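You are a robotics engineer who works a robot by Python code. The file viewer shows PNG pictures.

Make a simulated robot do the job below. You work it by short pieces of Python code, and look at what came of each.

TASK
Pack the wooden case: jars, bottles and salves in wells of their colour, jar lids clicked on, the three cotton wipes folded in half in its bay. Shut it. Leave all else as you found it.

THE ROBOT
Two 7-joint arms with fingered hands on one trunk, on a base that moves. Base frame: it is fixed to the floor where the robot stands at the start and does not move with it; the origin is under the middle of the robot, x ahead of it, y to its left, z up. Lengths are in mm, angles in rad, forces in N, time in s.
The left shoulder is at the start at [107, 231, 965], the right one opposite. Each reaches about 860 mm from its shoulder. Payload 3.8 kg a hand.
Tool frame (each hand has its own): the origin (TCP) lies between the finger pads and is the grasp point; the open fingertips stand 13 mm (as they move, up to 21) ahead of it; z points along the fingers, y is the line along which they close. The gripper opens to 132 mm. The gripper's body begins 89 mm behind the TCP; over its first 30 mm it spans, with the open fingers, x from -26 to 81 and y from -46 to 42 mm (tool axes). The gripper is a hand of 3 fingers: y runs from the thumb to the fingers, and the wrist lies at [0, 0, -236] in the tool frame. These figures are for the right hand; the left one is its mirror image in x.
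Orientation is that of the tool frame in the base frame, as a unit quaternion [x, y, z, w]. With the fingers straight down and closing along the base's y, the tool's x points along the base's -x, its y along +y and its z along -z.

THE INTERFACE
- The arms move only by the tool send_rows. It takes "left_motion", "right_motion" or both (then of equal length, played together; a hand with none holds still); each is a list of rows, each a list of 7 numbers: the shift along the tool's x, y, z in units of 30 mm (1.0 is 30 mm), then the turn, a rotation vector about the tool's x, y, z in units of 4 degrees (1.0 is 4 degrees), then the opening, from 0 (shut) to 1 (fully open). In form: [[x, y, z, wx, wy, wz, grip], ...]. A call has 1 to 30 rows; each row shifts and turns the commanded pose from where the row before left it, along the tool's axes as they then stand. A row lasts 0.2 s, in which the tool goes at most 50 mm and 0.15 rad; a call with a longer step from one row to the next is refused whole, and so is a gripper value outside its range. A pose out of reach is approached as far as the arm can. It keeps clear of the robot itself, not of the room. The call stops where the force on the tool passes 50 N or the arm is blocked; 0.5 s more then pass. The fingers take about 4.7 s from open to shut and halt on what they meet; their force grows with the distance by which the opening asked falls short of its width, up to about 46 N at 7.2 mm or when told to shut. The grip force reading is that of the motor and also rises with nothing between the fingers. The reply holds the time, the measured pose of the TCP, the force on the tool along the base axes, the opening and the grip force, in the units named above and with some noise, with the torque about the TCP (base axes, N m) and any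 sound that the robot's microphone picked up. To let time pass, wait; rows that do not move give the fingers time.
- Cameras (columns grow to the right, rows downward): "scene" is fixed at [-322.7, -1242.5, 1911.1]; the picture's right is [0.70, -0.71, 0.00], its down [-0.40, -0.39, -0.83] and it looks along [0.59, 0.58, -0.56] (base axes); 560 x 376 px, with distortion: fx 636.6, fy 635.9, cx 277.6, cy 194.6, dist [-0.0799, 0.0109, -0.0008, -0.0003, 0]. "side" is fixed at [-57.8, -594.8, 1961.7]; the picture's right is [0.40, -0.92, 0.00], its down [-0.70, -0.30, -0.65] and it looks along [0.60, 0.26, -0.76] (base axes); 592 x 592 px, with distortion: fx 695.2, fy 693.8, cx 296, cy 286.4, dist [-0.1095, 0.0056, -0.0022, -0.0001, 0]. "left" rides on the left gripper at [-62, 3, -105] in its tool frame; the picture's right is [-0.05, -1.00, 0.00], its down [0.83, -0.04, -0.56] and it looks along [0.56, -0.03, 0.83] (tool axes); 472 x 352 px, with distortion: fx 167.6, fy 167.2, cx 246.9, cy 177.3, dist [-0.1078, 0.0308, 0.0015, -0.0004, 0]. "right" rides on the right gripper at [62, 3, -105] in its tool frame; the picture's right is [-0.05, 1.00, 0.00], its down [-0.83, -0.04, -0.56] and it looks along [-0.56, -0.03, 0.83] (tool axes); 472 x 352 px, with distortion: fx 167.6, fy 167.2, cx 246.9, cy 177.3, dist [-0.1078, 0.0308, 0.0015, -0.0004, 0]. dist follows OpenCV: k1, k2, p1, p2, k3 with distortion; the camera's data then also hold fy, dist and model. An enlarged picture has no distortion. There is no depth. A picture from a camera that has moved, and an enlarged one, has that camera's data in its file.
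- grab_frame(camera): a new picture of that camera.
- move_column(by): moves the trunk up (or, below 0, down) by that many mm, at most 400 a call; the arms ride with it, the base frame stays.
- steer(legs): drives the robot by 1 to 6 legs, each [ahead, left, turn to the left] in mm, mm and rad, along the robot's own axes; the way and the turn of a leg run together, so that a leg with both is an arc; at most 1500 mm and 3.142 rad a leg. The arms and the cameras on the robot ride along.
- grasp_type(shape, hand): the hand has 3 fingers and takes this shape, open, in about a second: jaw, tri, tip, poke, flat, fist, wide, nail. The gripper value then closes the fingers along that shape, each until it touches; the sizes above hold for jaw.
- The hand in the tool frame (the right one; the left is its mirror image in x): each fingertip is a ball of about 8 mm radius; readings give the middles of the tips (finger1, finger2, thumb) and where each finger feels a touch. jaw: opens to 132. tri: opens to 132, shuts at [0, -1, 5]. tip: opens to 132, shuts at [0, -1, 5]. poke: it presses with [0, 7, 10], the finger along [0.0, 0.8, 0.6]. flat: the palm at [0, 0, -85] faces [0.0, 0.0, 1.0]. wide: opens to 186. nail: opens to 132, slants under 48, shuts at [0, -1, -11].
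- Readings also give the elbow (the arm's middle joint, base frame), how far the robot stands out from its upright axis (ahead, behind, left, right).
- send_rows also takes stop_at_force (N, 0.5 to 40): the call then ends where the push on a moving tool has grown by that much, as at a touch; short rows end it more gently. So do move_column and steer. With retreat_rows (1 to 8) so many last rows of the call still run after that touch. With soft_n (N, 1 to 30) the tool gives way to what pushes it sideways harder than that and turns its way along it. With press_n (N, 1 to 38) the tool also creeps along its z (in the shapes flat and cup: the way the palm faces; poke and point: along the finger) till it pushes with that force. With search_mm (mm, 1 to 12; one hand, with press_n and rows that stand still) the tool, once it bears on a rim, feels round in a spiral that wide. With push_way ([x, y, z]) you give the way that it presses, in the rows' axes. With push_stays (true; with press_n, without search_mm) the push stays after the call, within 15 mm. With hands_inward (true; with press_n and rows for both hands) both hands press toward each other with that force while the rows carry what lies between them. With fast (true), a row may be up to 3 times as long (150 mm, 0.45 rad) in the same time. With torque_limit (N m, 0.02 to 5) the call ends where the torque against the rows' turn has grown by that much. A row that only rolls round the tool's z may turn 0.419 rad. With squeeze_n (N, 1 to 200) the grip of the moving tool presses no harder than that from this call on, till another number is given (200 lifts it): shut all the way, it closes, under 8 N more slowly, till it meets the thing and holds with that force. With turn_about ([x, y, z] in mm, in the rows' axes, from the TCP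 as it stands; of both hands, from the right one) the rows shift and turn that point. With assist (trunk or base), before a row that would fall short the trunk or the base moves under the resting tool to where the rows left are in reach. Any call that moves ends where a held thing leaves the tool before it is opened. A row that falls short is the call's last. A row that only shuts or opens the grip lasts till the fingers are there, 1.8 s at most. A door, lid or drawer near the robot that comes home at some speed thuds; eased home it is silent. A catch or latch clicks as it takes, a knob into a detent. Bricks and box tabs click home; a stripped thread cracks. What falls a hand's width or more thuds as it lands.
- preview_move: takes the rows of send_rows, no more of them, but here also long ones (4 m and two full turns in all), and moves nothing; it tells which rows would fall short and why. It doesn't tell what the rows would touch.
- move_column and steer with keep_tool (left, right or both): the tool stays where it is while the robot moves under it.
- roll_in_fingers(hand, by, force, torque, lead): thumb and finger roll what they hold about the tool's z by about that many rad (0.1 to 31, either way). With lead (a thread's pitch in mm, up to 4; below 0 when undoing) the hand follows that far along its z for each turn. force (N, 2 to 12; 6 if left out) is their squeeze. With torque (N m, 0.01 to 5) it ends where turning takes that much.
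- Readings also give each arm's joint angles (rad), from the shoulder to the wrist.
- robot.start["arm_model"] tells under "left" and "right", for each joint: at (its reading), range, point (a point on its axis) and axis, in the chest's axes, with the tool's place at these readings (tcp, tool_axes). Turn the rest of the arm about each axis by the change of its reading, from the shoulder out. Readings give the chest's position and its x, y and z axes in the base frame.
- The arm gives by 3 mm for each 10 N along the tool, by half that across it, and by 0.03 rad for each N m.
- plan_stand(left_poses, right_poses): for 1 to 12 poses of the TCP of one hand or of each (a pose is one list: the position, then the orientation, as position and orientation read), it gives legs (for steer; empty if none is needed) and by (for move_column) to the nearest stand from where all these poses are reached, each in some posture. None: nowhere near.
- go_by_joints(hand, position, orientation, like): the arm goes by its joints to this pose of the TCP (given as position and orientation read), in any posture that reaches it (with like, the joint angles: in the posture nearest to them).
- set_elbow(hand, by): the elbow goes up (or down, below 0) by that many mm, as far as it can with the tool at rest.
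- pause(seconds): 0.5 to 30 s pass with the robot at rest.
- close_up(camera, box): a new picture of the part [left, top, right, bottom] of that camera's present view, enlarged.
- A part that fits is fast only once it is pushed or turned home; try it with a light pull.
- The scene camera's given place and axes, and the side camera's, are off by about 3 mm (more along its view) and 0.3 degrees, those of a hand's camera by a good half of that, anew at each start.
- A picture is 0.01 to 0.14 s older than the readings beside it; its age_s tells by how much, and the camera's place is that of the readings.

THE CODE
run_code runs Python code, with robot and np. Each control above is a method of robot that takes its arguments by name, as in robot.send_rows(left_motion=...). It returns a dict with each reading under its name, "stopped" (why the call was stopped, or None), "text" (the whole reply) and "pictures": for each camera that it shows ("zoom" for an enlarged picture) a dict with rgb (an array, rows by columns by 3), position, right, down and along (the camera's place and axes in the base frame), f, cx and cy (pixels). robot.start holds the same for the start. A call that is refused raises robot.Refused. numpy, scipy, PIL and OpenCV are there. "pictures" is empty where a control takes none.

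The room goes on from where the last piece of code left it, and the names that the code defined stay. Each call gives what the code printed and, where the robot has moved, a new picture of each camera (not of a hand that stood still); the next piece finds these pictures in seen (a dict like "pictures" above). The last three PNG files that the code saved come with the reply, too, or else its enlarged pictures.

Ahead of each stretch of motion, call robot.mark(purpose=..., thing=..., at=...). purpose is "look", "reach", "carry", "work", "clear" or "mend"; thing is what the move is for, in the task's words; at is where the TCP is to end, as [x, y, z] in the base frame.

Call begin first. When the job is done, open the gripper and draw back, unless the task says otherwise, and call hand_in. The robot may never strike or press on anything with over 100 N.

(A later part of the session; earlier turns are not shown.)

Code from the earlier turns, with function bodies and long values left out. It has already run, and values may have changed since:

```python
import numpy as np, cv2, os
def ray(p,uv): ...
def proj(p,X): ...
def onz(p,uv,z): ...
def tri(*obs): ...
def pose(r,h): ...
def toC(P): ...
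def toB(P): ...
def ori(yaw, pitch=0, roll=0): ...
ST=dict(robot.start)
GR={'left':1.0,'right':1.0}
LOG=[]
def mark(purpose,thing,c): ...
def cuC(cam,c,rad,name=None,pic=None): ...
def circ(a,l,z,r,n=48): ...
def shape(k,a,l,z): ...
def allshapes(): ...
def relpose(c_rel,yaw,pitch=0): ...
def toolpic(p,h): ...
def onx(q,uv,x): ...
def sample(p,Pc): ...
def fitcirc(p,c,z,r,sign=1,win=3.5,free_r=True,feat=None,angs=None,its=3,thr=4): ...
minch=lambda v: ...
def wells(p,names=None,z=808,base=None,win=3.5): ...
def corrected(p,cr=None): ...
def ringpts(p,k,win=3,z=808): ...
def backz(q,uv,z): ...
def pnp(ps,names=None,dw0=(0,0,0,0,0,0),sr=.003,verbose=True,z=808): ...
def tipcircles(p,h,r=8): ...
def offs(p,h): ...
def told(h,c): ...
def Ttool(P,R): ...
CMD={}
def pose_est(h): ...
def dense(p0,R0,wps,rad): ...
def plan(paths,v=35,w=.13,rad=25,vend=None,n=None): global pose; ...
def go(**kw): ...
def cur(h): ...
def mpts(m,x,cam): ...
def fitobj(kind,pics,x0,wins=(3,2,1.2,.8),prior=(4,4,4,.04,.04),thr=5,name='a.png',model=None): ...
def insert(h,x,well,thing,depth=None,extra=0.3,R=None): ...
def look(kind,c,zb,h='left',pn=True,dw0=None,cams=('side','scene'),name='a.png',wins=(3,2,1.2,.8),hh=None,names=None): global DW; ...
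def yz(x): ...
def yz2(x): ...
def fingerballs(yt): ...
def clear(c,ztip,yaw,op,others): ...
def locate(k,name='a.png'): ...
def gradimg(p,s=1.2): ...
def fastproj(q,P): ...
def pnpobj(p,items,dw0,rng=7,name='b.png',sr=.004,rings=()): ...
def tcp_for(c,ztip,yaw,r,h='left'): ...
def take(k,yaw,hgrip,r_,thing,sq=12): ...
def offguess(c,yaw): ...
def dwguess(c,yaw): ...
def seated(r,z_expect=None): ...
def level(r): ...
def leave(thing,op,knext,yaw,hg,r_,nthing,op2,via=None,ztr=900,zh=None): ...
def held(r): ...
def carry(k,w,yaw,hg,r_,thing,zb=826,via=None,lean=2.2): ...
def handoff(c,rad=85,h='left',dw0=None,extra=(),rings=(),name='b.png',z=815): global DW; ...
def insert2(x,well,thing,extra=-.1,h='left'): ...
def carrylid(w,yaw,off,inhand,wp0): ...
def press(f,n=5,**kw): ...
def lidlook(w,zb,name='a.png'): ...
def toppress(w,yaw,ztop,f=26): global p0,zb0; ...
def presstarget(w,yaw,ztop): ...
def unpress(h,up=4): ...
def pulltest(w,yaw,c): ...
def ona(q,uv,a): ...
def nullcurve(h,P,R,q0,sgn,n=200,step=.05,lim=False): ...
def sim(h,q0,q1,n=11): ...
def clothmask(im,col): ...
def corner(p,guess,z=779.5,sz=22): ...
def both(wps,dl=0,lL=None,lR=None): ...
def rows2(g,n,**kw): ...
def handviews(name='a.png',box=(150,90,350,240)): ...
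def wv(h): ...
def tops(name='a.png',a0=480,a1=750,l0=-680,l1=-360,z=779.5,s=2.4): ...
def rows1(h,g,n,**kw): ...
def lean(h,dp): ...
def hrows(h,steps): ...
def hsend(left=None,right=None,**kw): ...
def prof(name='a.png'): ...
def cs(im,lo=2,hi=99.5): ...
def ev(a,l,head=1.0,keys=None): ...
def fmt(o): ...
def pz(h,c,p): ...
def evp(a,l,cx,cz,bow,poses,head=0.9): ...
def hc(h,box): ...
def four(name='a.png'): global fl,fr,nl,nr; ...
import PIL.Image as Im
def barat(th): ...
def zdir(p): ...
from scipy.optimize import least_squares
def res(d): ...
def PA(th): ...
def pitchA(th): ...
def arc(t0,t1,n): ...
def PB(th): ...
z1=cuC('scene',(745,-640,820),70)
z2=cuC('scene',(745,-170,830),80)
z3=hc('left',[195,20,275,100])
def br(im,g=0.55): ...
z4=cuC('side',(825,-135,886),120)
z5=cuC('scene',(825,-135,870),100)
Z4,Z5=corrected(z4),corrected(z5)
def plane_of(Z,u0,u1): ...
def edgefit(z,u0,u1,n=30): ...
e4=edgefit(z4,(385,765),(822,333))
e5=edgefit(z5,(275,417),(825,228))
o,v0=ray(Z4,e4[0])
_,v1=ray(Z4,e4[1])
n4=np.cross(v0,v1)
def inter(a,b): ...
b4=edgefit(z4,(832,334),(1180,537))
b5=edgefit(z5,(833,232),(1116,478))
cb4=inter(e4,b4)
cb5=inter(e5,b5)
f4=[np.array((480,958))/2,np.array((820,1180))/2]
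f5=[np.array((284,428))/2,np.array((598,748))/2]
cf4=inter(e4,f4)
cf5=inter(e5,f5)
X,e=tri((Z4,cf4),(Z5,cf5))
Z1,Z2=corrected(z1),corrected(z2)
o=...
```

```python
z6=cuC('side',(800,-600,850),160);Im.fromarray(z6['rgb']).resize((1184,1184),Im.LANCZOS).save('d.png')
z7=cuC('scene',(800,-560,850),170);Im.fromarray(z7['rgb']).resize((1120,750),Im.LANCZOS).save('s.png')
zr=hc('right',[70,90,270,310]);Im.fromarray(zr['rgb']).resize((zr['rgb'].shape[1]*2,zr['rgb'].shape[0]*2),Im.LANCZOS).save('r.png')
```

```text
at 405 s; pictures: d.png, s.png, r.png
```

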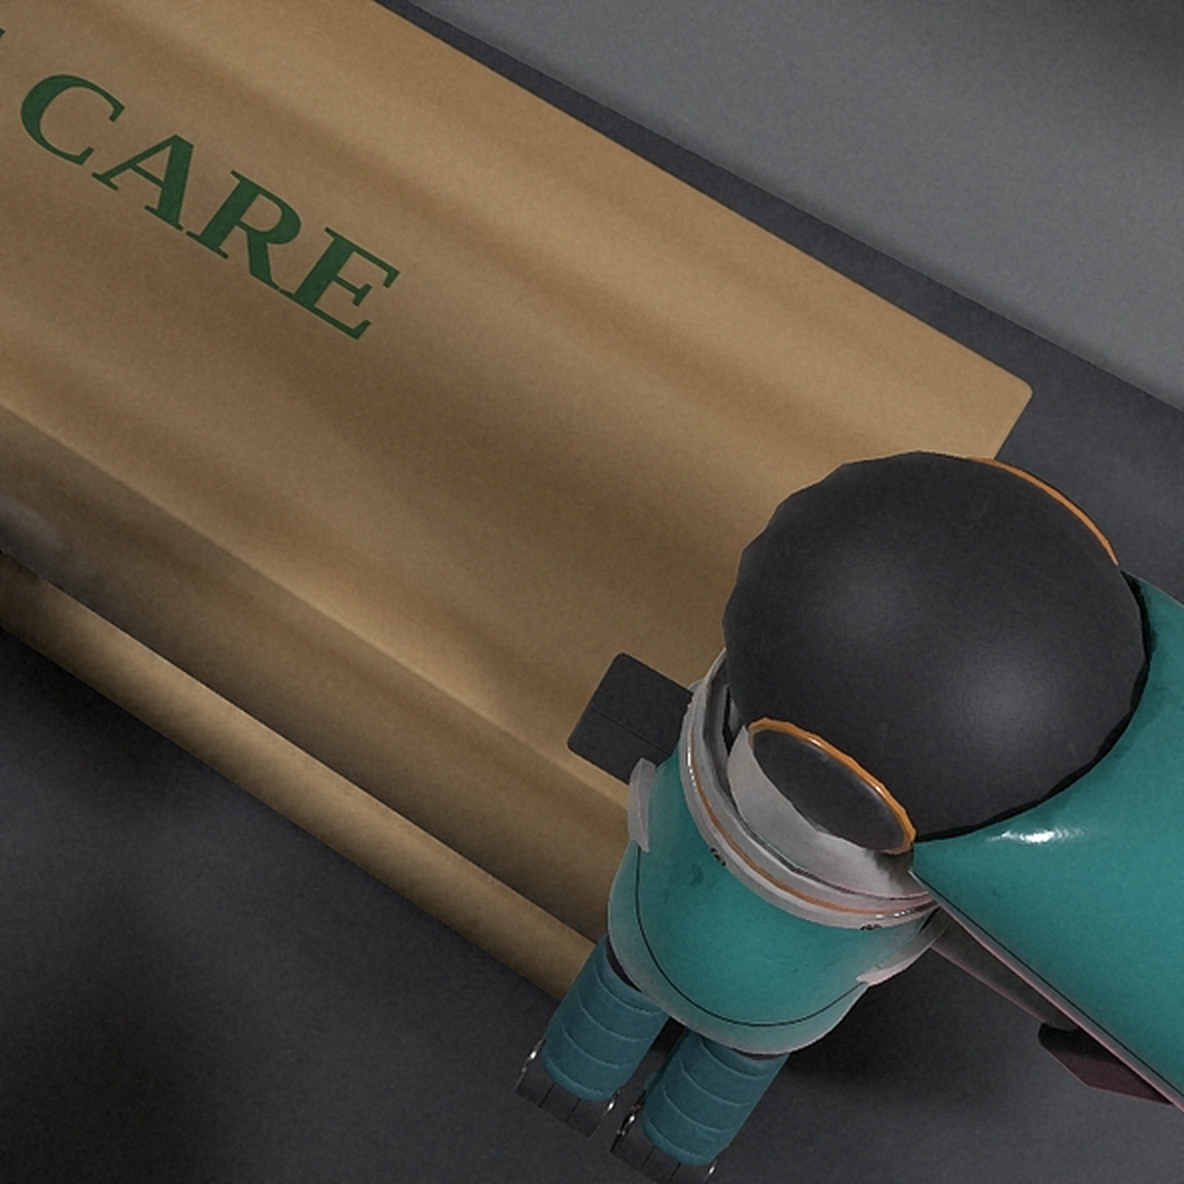

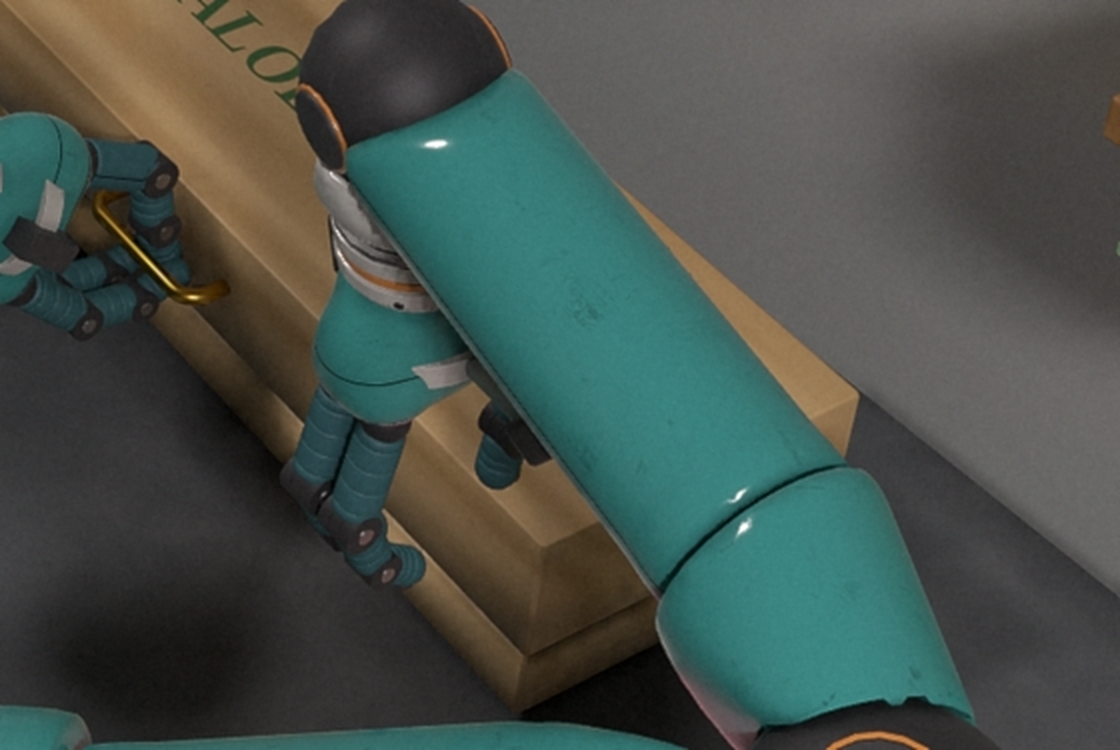

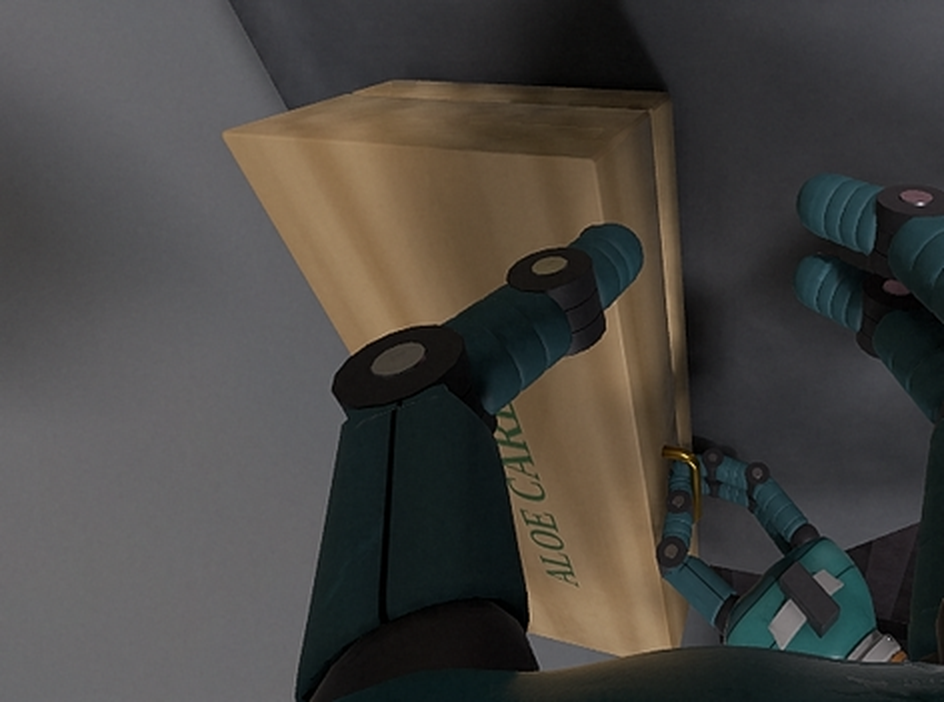

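```python
Z6,Z7=corrected(z6),corrected(z7)
X,e=tri((Z6,np.array((1034,389))/2),(Z7,np.array((860,393))/2));print('back-right top',toC(X).round(1),e.round(2))
print('front-right top',toC(onz(Z7,np.array((542,546))/2,884.2)).round(1),'handle right foot',toC(onz(Z7,np.array((224,289))/2,850)).round(1))
print(ST['left_fingertips'],ST['left_touch'])
zh=hc('left',[185,85,305,235]);Im.fromarray(br(zh['rgb'],.6)).resize((zh['rgb'].shape[1]*2,zh['rgb'].shape[0]*2),Im.LANCZOS).save('h.png')
z8=cuC('scene',(705,-390,860),75);Im.fromarray(br(z8['rgb'],.7)).resize((1120,750),Im.LANCZOS).save('s.png')
z9=hc('right',[205,215,295,295]);Im.fromarray(br(z9['rgb'],.7)).resize((z9['rgb'].shape[1]*2,z9['rgb'].shape[0]*2),Im.LANCZOS).save('r.png')
```

```text
back-right top [ 885.  -653.6  885.3] [0.3 0.3]
front-right top [ 711.2 -643.2  884.2] handle right foot [ 721.5 -425.   850. ]
[[-12.0, 0.8, 3.4], [11.9, 0.5, 4.1], [-1.0, -4.6, 1.4]] [None, None, [0.0, -2.4, 1.3]]
at 405 s; pictures: h.png, s.png, r.png
```

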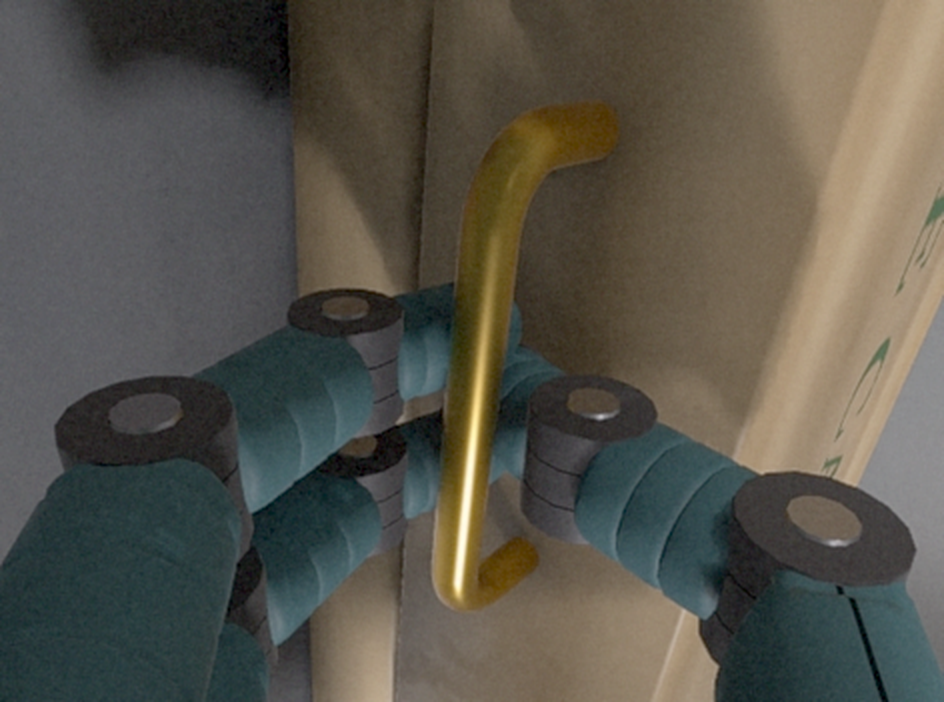

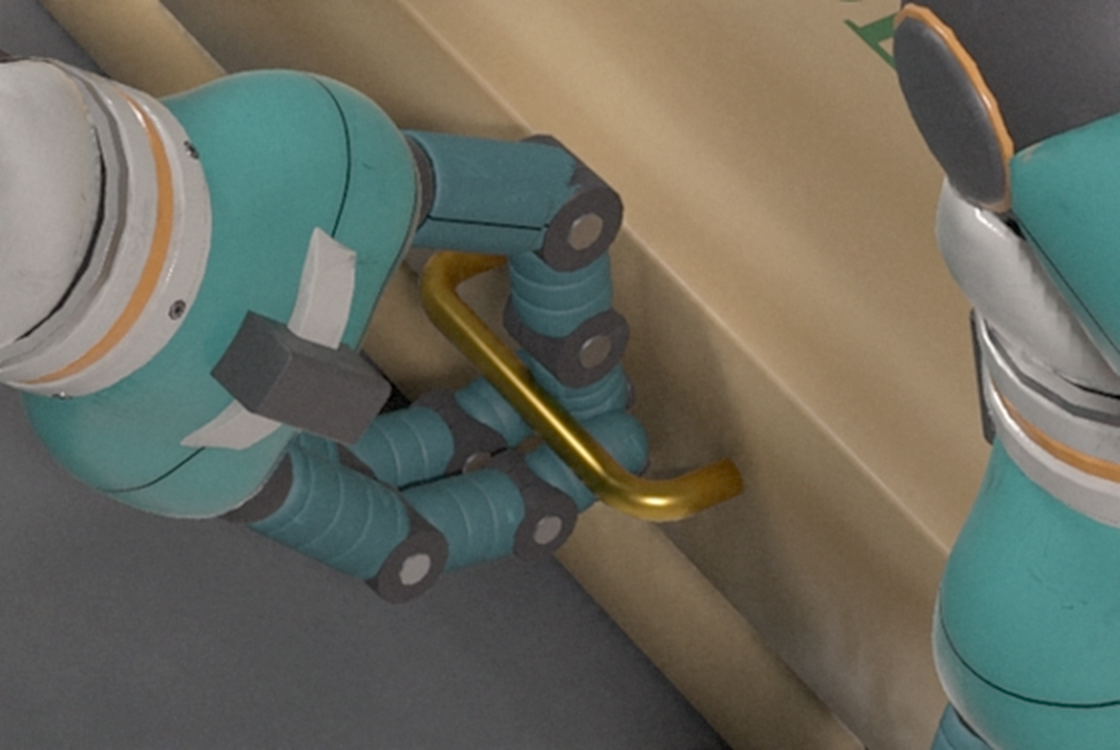

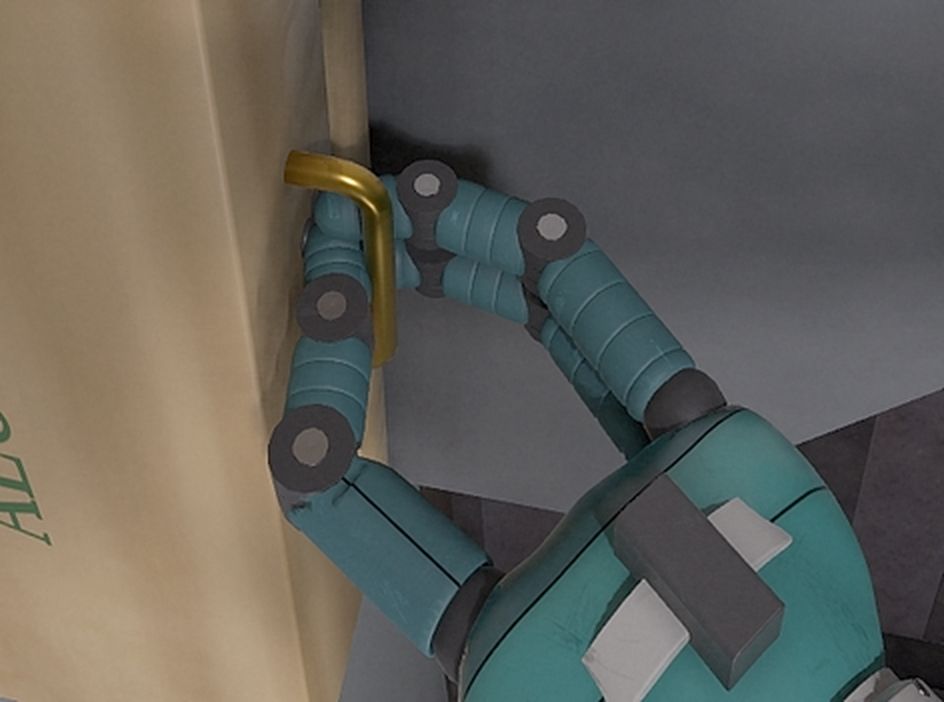

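```python
Z0=corrected({k:v for k,v in zh.items() if k!='dw'})
p,R=pose(ST,'left');pc=toC(p)
psi=np.radians(-3.15)
ul=np.array([-np.sin(psi),np.cos(psi),0]);ua=np.array([np.cos(psi),np.sin(psi),0]);print(ul,ua)
def hp(B): return np.array([B+40.2*ul+23.7*ua,B-40.2*ul+23.7*ua,B+30*ul,B-30*ul])
obsf=np.array([[603,130],[522,555]])/2;barpx=np.array([[490,240],[478,350],[467,450],[459,550]])/2
def res(B):
    U=proj(Z0,toB(hp(B)));A,Bq=U[2],U[3];n=np.array([-(Bq-A)[1],(Bq-A)[0]]);n/=np.linalg.norm(n)
    return np.r_[(U[:2]-obsf).ravel(),(barpx-A)@n]
s=least_squares(res,pc+[-12,0,8]);B=s.x;print('bar told',B.round(1),s.fun.round(1),'rel TCP',(B-pc).round(1),'tool',R.inv().apply(toB(B)-p).round(1))
for nm,t in zip(('f1','f2','thumb'),ST['left_fingertips']):
    w=toC(p+R.apply(t))-B;print(nm,'rel bar (a,z)',round(w@ua,1),round(w[2],1))
for l_ in LOG[-6:]: print(l_.get('left_width'),l_.get('left_fingertips'),np.round(toC(l_['left_wrist_force']),1))
```

```text
[0.1 1.  0. ] [ 1.  -0.1  0. ]
bar told [ 708.9 -379.3  852.9] [-3.1 -0.5  4.   0.7 -0.8  0.   0.9  0.2] rel TCP [-9.3  0.7  5.7] tool [ -0.7   1.4 -10.8]
f1 rel bar (a,z) 10.7 -8.4
f2 rel bar (a,z) 12.8 -8.7
thumb rel bar (a,z) 13.2 -3.0
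25.7 [[-13.0, 20.6, 4.7], [12.4, 20.6, 4.5], [-0.4, -22.4, 5.2]] [ 0.2 -0.6  0. ]
20.7 [[-11.7, 18.1, 5.0], [13.0, 18.2, 5.1], [0.4, -18.7, 4.1]] [ 0.5 -0.5 -0.3]
2.7 [[-12.1, 7.4, 4.6], [12.0, 8.1, 6.5], [0.2, -11.1, 4.5]] [ 0.3 -1.3 -1.8]
2.9 [[-11.7, 9.1, 5.4], [12.4, 8.8, 5.8], [0.0, -10.7, 2.1]] [ 1.5 -0.7 -3.9]
0.0 [[-11.2, 2.2, 2.6], [11.9, 1.9, 3.6], [0.4, -6.1, 0.6]] [ 3.9  1.  -0.5]
0.0 [[-12.0, 0.8, 3.4], [11.9, 0.5, 4.1], [-1.0, -4.6, 1.4]] [3.  0.6 1.7]
at 405 s; pictures: none, as the robot has not moved
```

```python
CMD.clear()
mark('clear','handle of the case lid',(640,-340,975))
r=hsend(left=[(-1.0,0,-0.9,0,9),(-2.2,0,-0.8,0,9),(-2.4,0,-0.3,0,9),(-2.2,0,0,0,9)])
print(ST['left_fingertips'])
zh=hc('left',[185,85,305,235]);Im.fromarray(br(zh['rgb'],.6)).resize((zh['rgb'].shape[1]*2,zh['rgb'].shape[0]*2),Im.LANCZOS).save('h.png')
z9=hc('right',[205,215,295,295]);Im.fromarray(br(z9['rgb'],.7)).resize((z9['rgb'].shape[1]*2,z9['rgb'].shape[0]*2),Im.LANCZOS).save('r.png')
```

```text
t 406.1 stopped: None
   | left joints allow a turn about the tool's z of: [5.76, -1.571]
  left [ 708.9 -380.7  843.3] ypr [90.  50.7  0.1] F [ 0.2 -0.6 -2. ] w 12.6 gf 0.1 marg 0.06 q [2.28, 0.98, -1.88, 2.46, -2.51, 1.52, 2.16] el [ 589.7 -125.5 1134. ]
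     left_touch [None, None, [3.2, -15.0, 4.1]]
  right [ 650.4 -639.4  946.4] ypr [89.9 12.7 -0.1] F [-0.3 -0.5 -0.5] w 39.4 gf 0.1 marg 0.29 q [2.06, 1.28, -1.02, 2.22, 1.72, -1.71, -1.7] el [ 542.3 -926.9 1117.1]
[[-11.9, 12.2, 5.5], [12.0, 11.4, 5.5], [-0.1, -15.4, 4.2]]
at 406 s; pictures: scene, left, side, h.png, r.png
```

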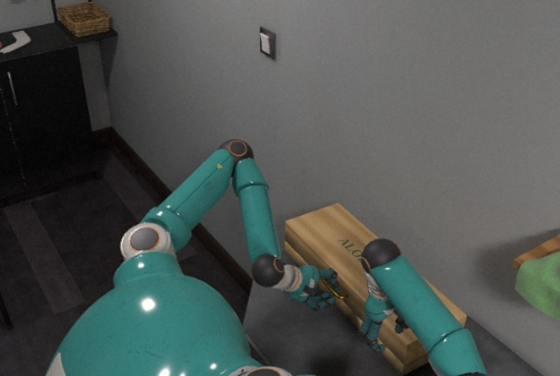

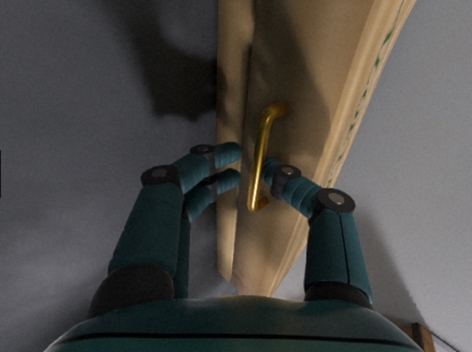

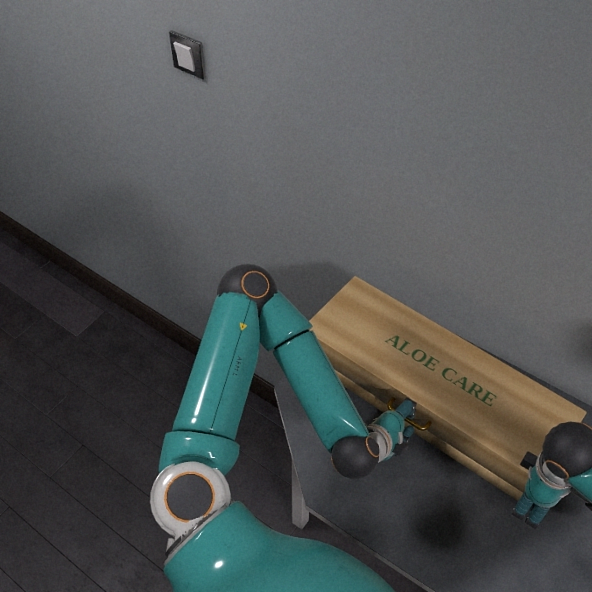

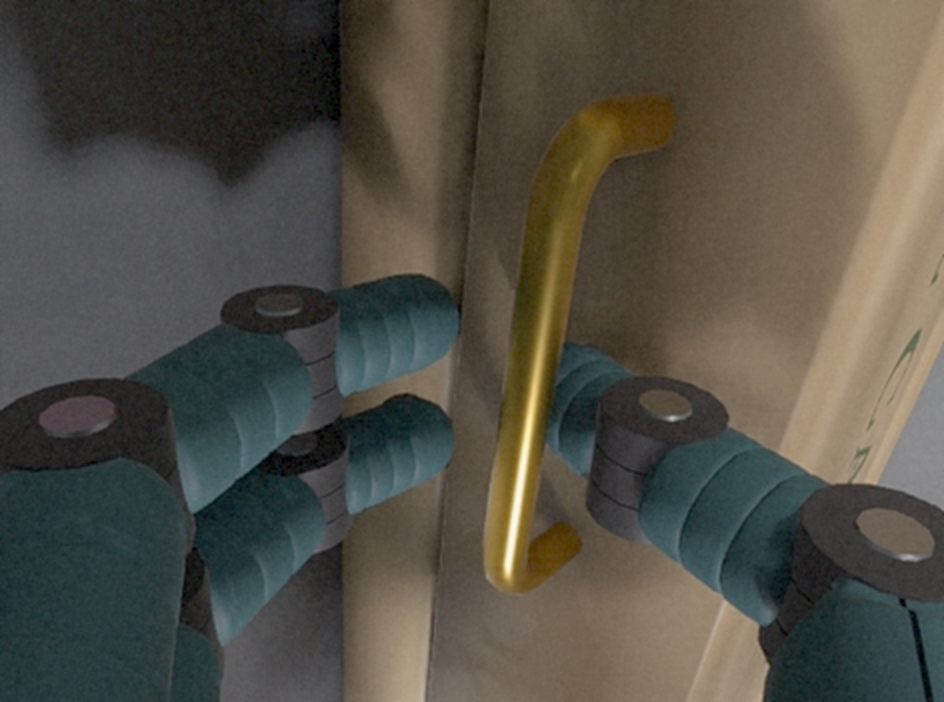

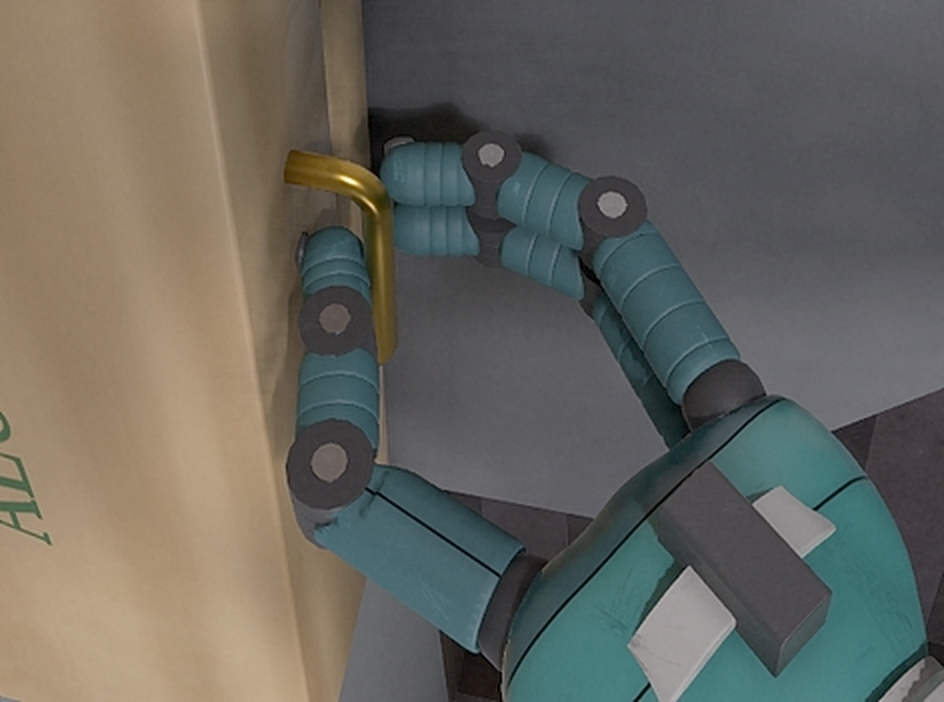

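```python
CMD.clear();GR['left']=9/132
pl_=cur('left');prr=cur('right');print(pl_,prr)
Lw=[(pl_+[-0.4,-0.5,3.7],ori(90,50.7)),(pl_+[-1.9,-2,7.7],ori(90,50.5)),(pl_+[-11,-5.5,13.5],ori(90,48.3)),(pl_+[-26,-7,29],ori(90,42)),((630,-355,975),ori(90,15))]
Rf=np.array([615,-655,985.])
Rw=[(prr+(Rf-prr)*f,ori(90,12.8-4.8*f)) for f in(.01,.03,.1,.25,1)]
kw=dict(left=Lw,right=Rw,gl=64,gr=64,gfrom=2,v=[3.5,4.5,7,12,30],rad=[1,2,4,10])
rows=go(**kw,preview=True);print(np.round(rows['left'],2))
```

```text
[ 708.9 -380.7  843.3] [ 650.4 -639.4  946.4]
12 rows; every row is in reach
left fingertips at the last pose, as now bent (base frame): [[532.0, -470.0, 966.0], [526.0, -493.0, 966.0], [554.0, -487.0, 974.0]]
right fingertips at the last pose, as now bent (base frame): [[427.0, -779.0, 976.0], [433.0, -755.0, 976.0], [485.0, -779.0, 985.0]]
[[ 0.  -0.  -0.  -0.   0.  -0.   0.1]
 [ 0.  -0.1 -0.1 -0.   0.  -0.   0.1]
 [ 0.  -0.1 -0.1 -0.   0.  -0.   0.1]
 [ 0.1  0.  -0.2 -0.3  0.   0.   0.1]
 [ 0.1  0.  -0.2 -0.4  0.   0.   0.5]
 [ 0.  -0.  -0.4 -0.8 -0.   0.   0.5]
 [-0.  -0.1 -0.4 -0.9  0.  -0.   0.5]
 [-0.2 -0.2 -0.8 -1.5 -0.   0.   0.5]
 [-0.2 -0.1 -0.9 -1.5  0.  -0.   0.5]
 [-0.2 -0.  -0.9 -1.5  0.  -0.   0.5]
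 [-0.2  0.1 -0.8 -1.4  0.   0.   0.5]
 [-0.1  0.1 -0.3 -0.5 -0.  -0.   0.5]]
at 406 s; pictures: scene, side
```

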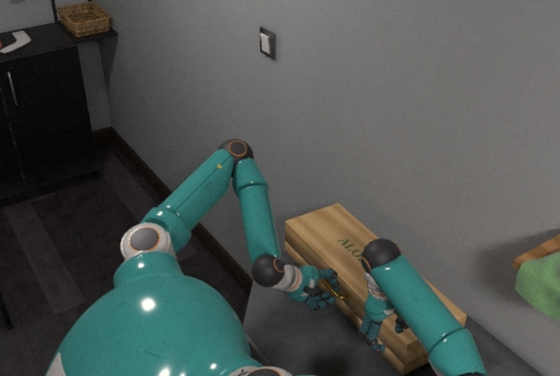

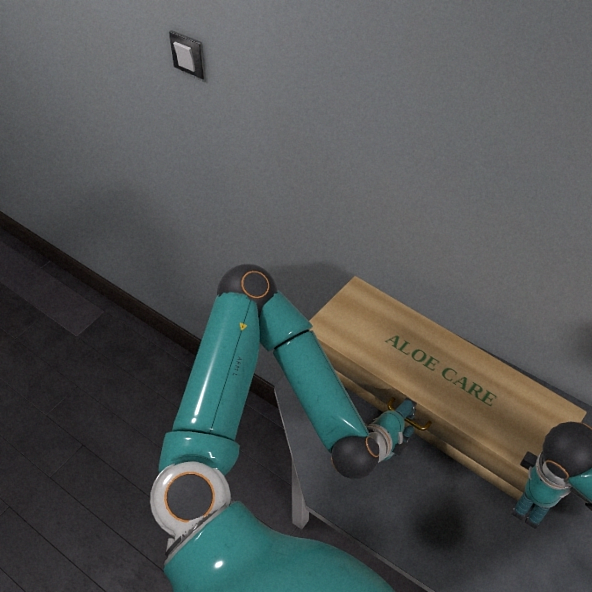

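```python
mark('clear','shut case',(630,-355,975))
r=go(**kw)
```

```text
t 409.7 stopped: None
   | left joints allow a turn about the tool's z of: [4.538, -1.571]
   | right joints allow a turn about the tool's z of: [4.712, -1.396]
  left [ 630.6 -353.9  974.5] ypr [89.7 15.3 -0.2] F [ 0.3 -0.4 -0.5] w 63.8 gf 0.1 marg 0.26 q [2.61, 1.29, -1.57, 2.25, -1.29, 1.43, 1.48] el [ 507.6  -60.7 1219. ]
  right [ 614.  -654.8  984.4] ypr [90.1  8.1 -0.2] F [-0.3 -0.4 -0.3] w 63.2 gf 0.1 marg 0.22 q [2.11, 1.33, -0.95, 2.22, 1.92, -1.79, -1.7] el [ 527.1 -936.6 1136.1]
at 410 s; pictures: scene, right, left, side
```

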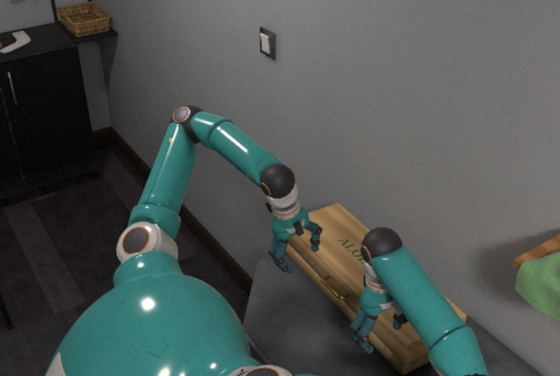

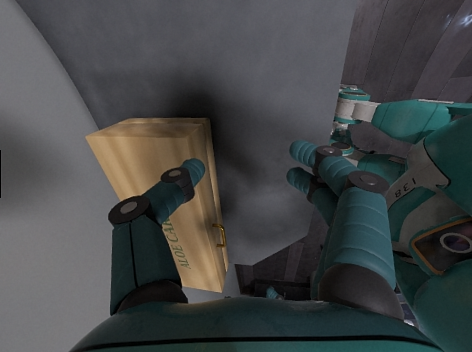

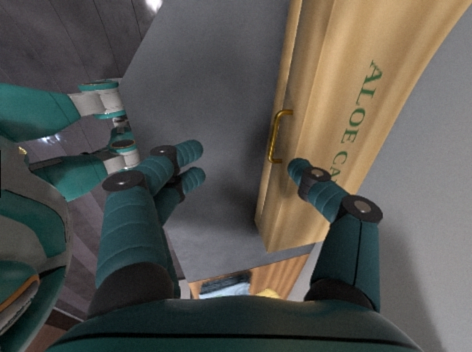

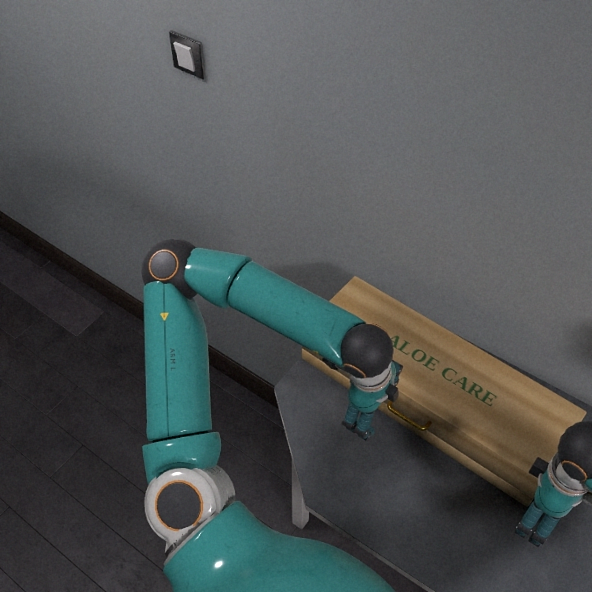

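```python
z1b=cuC('scene',(745,-640,820),70);Im.fromarray(br(z1b['rgb'],.75)).resize((1120,752),Im.LANCZOS).save('s.png')
z6b=cuC('side',(800,-600,850),160);Im.fromarray(z6b['rgb']).resize((1184,1184),Im.LANCZOS).save('d.png')
zl=hc('left',[235,20,335,260]);Im.fromarray(br(zl['rgb'],.8)).resize((zl['rgb'].shape[1]*2,zl['rgb'].shape[0]*2),Im.LANCZOS).save('h.png')
# compare with the pictures taken while the lid was held shut
def shift(a,b,box):
    x0,y0,x1,y1=box;A=cv2.cvtColor(a['rgb'],cv2.COLOR_RGB2GRAY)[y0:y1,x0:x1].astype(np.float32);Bq=cv2.cvtColor(b['rgb'],cv2.COLOR_RGB2GRAY)[y0:y1,x0:x1].astype(np.float32)
    W=np.eye(2,3,dtype=np.float32);cv2.findTransformECC(A,Bq,W,cv2.MOTION_TRANSLATION,(3,100,1e-6),None,5);return W[:,2].round(2)
print('lid corner px shift',shift(z1,z1b,(200,110,280,200)),'base corner',shift(z1,z1b,(160,260,300,345)),'lettering',shift(z6,z6b,(5,25,210,180)))
print('mm/px scene',np.linalg.norm(toB((711,-643,850))-z1b['position'])/z1b['f'])
c_old=np.mean([[911.1,-129.2],[909,-643.9]],0)+[-85.5,.4];c_new=np.mean([[914.4,-133.9],[739.6,-124.6],[885,-653.6],[711.2,-643.2]],0);print(c_old,c_new,np.linalg.norm(c_new-c_old))
```

```text
lid corner px shift [ 2.6 -1.2] base corner [2.2 1.6] lettering [ 0. -0.]
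mm/px scene 0.36965808452472765
[ 824.5 -386.1] [ 812.5 -388.8] 12.294536388168542
at 410 s; pictures: s.png, d.png, h.png
```

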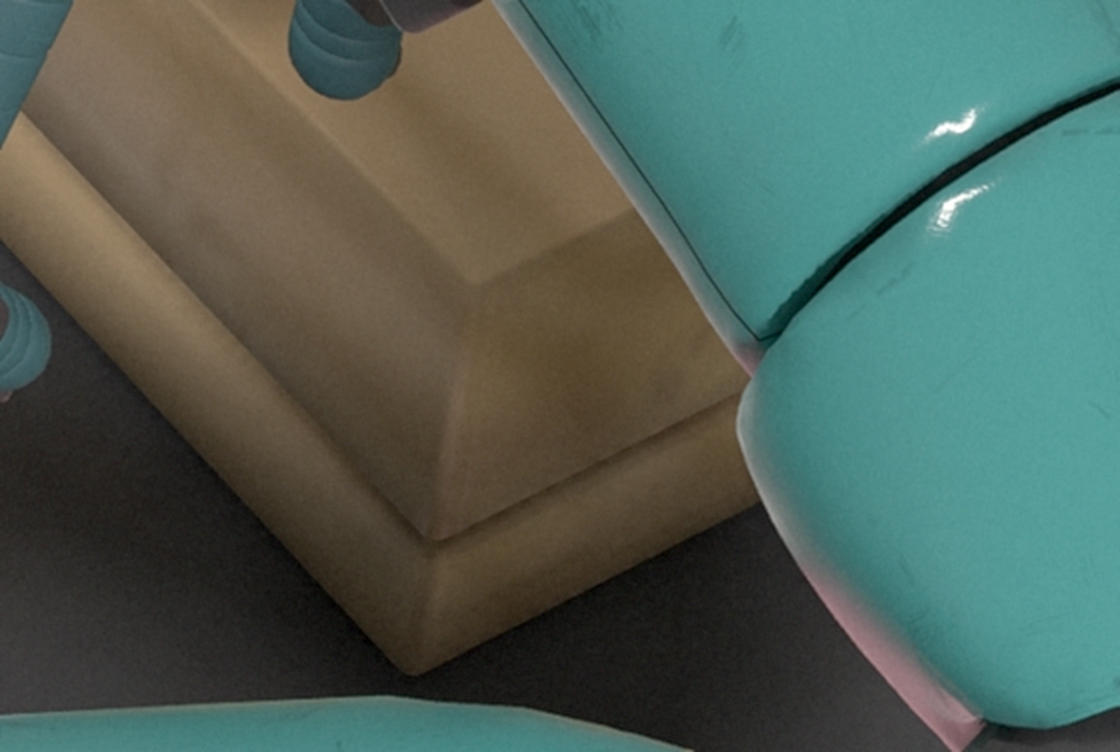

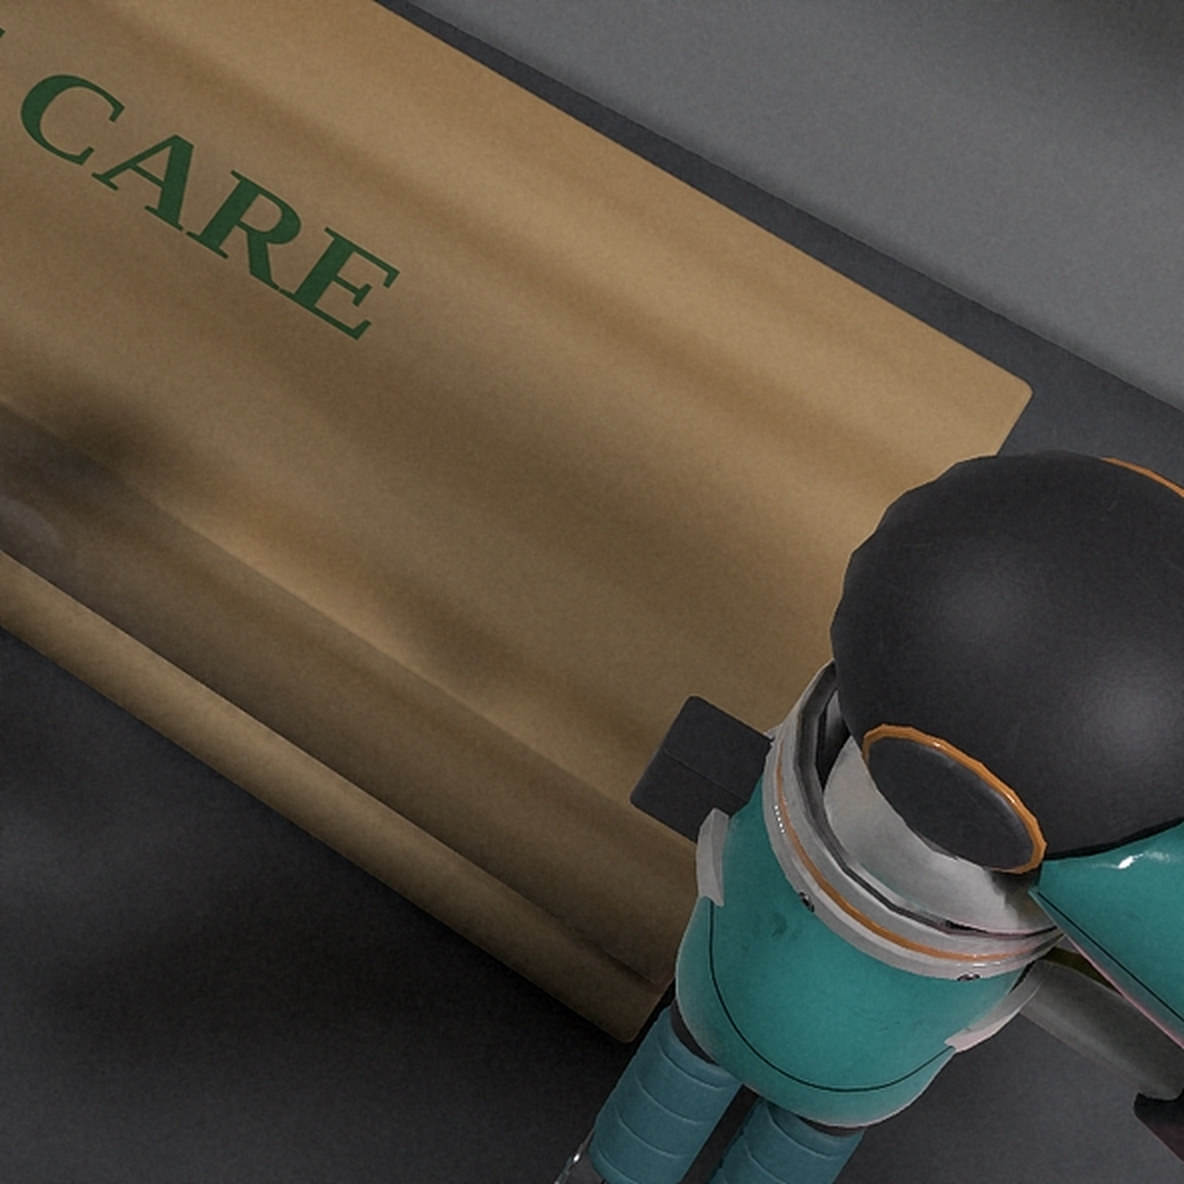

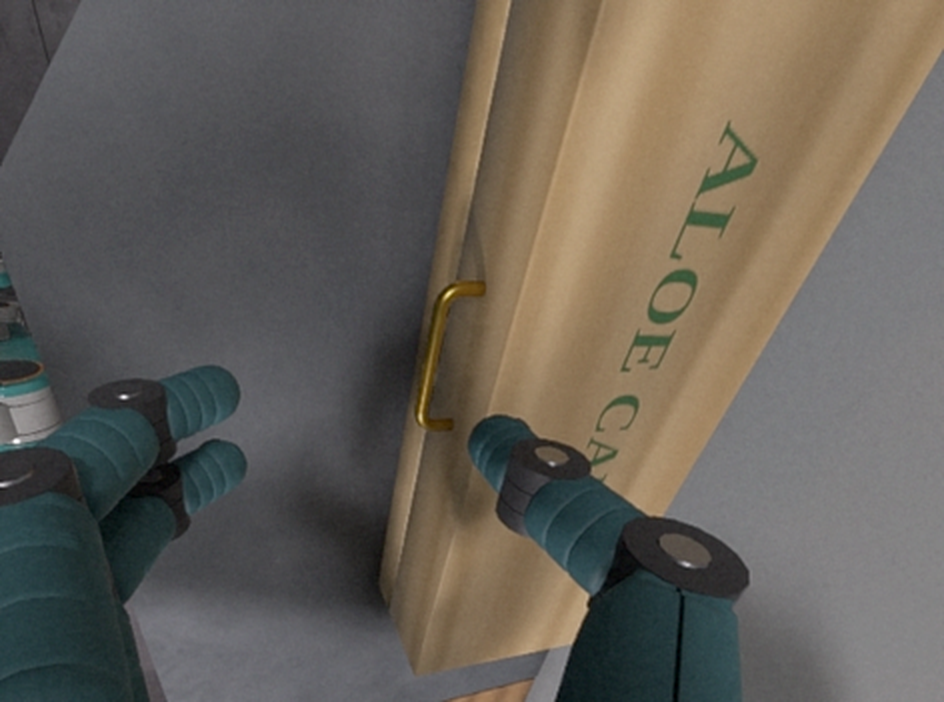

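Request:
hand_in()

```text
Handed in.
```

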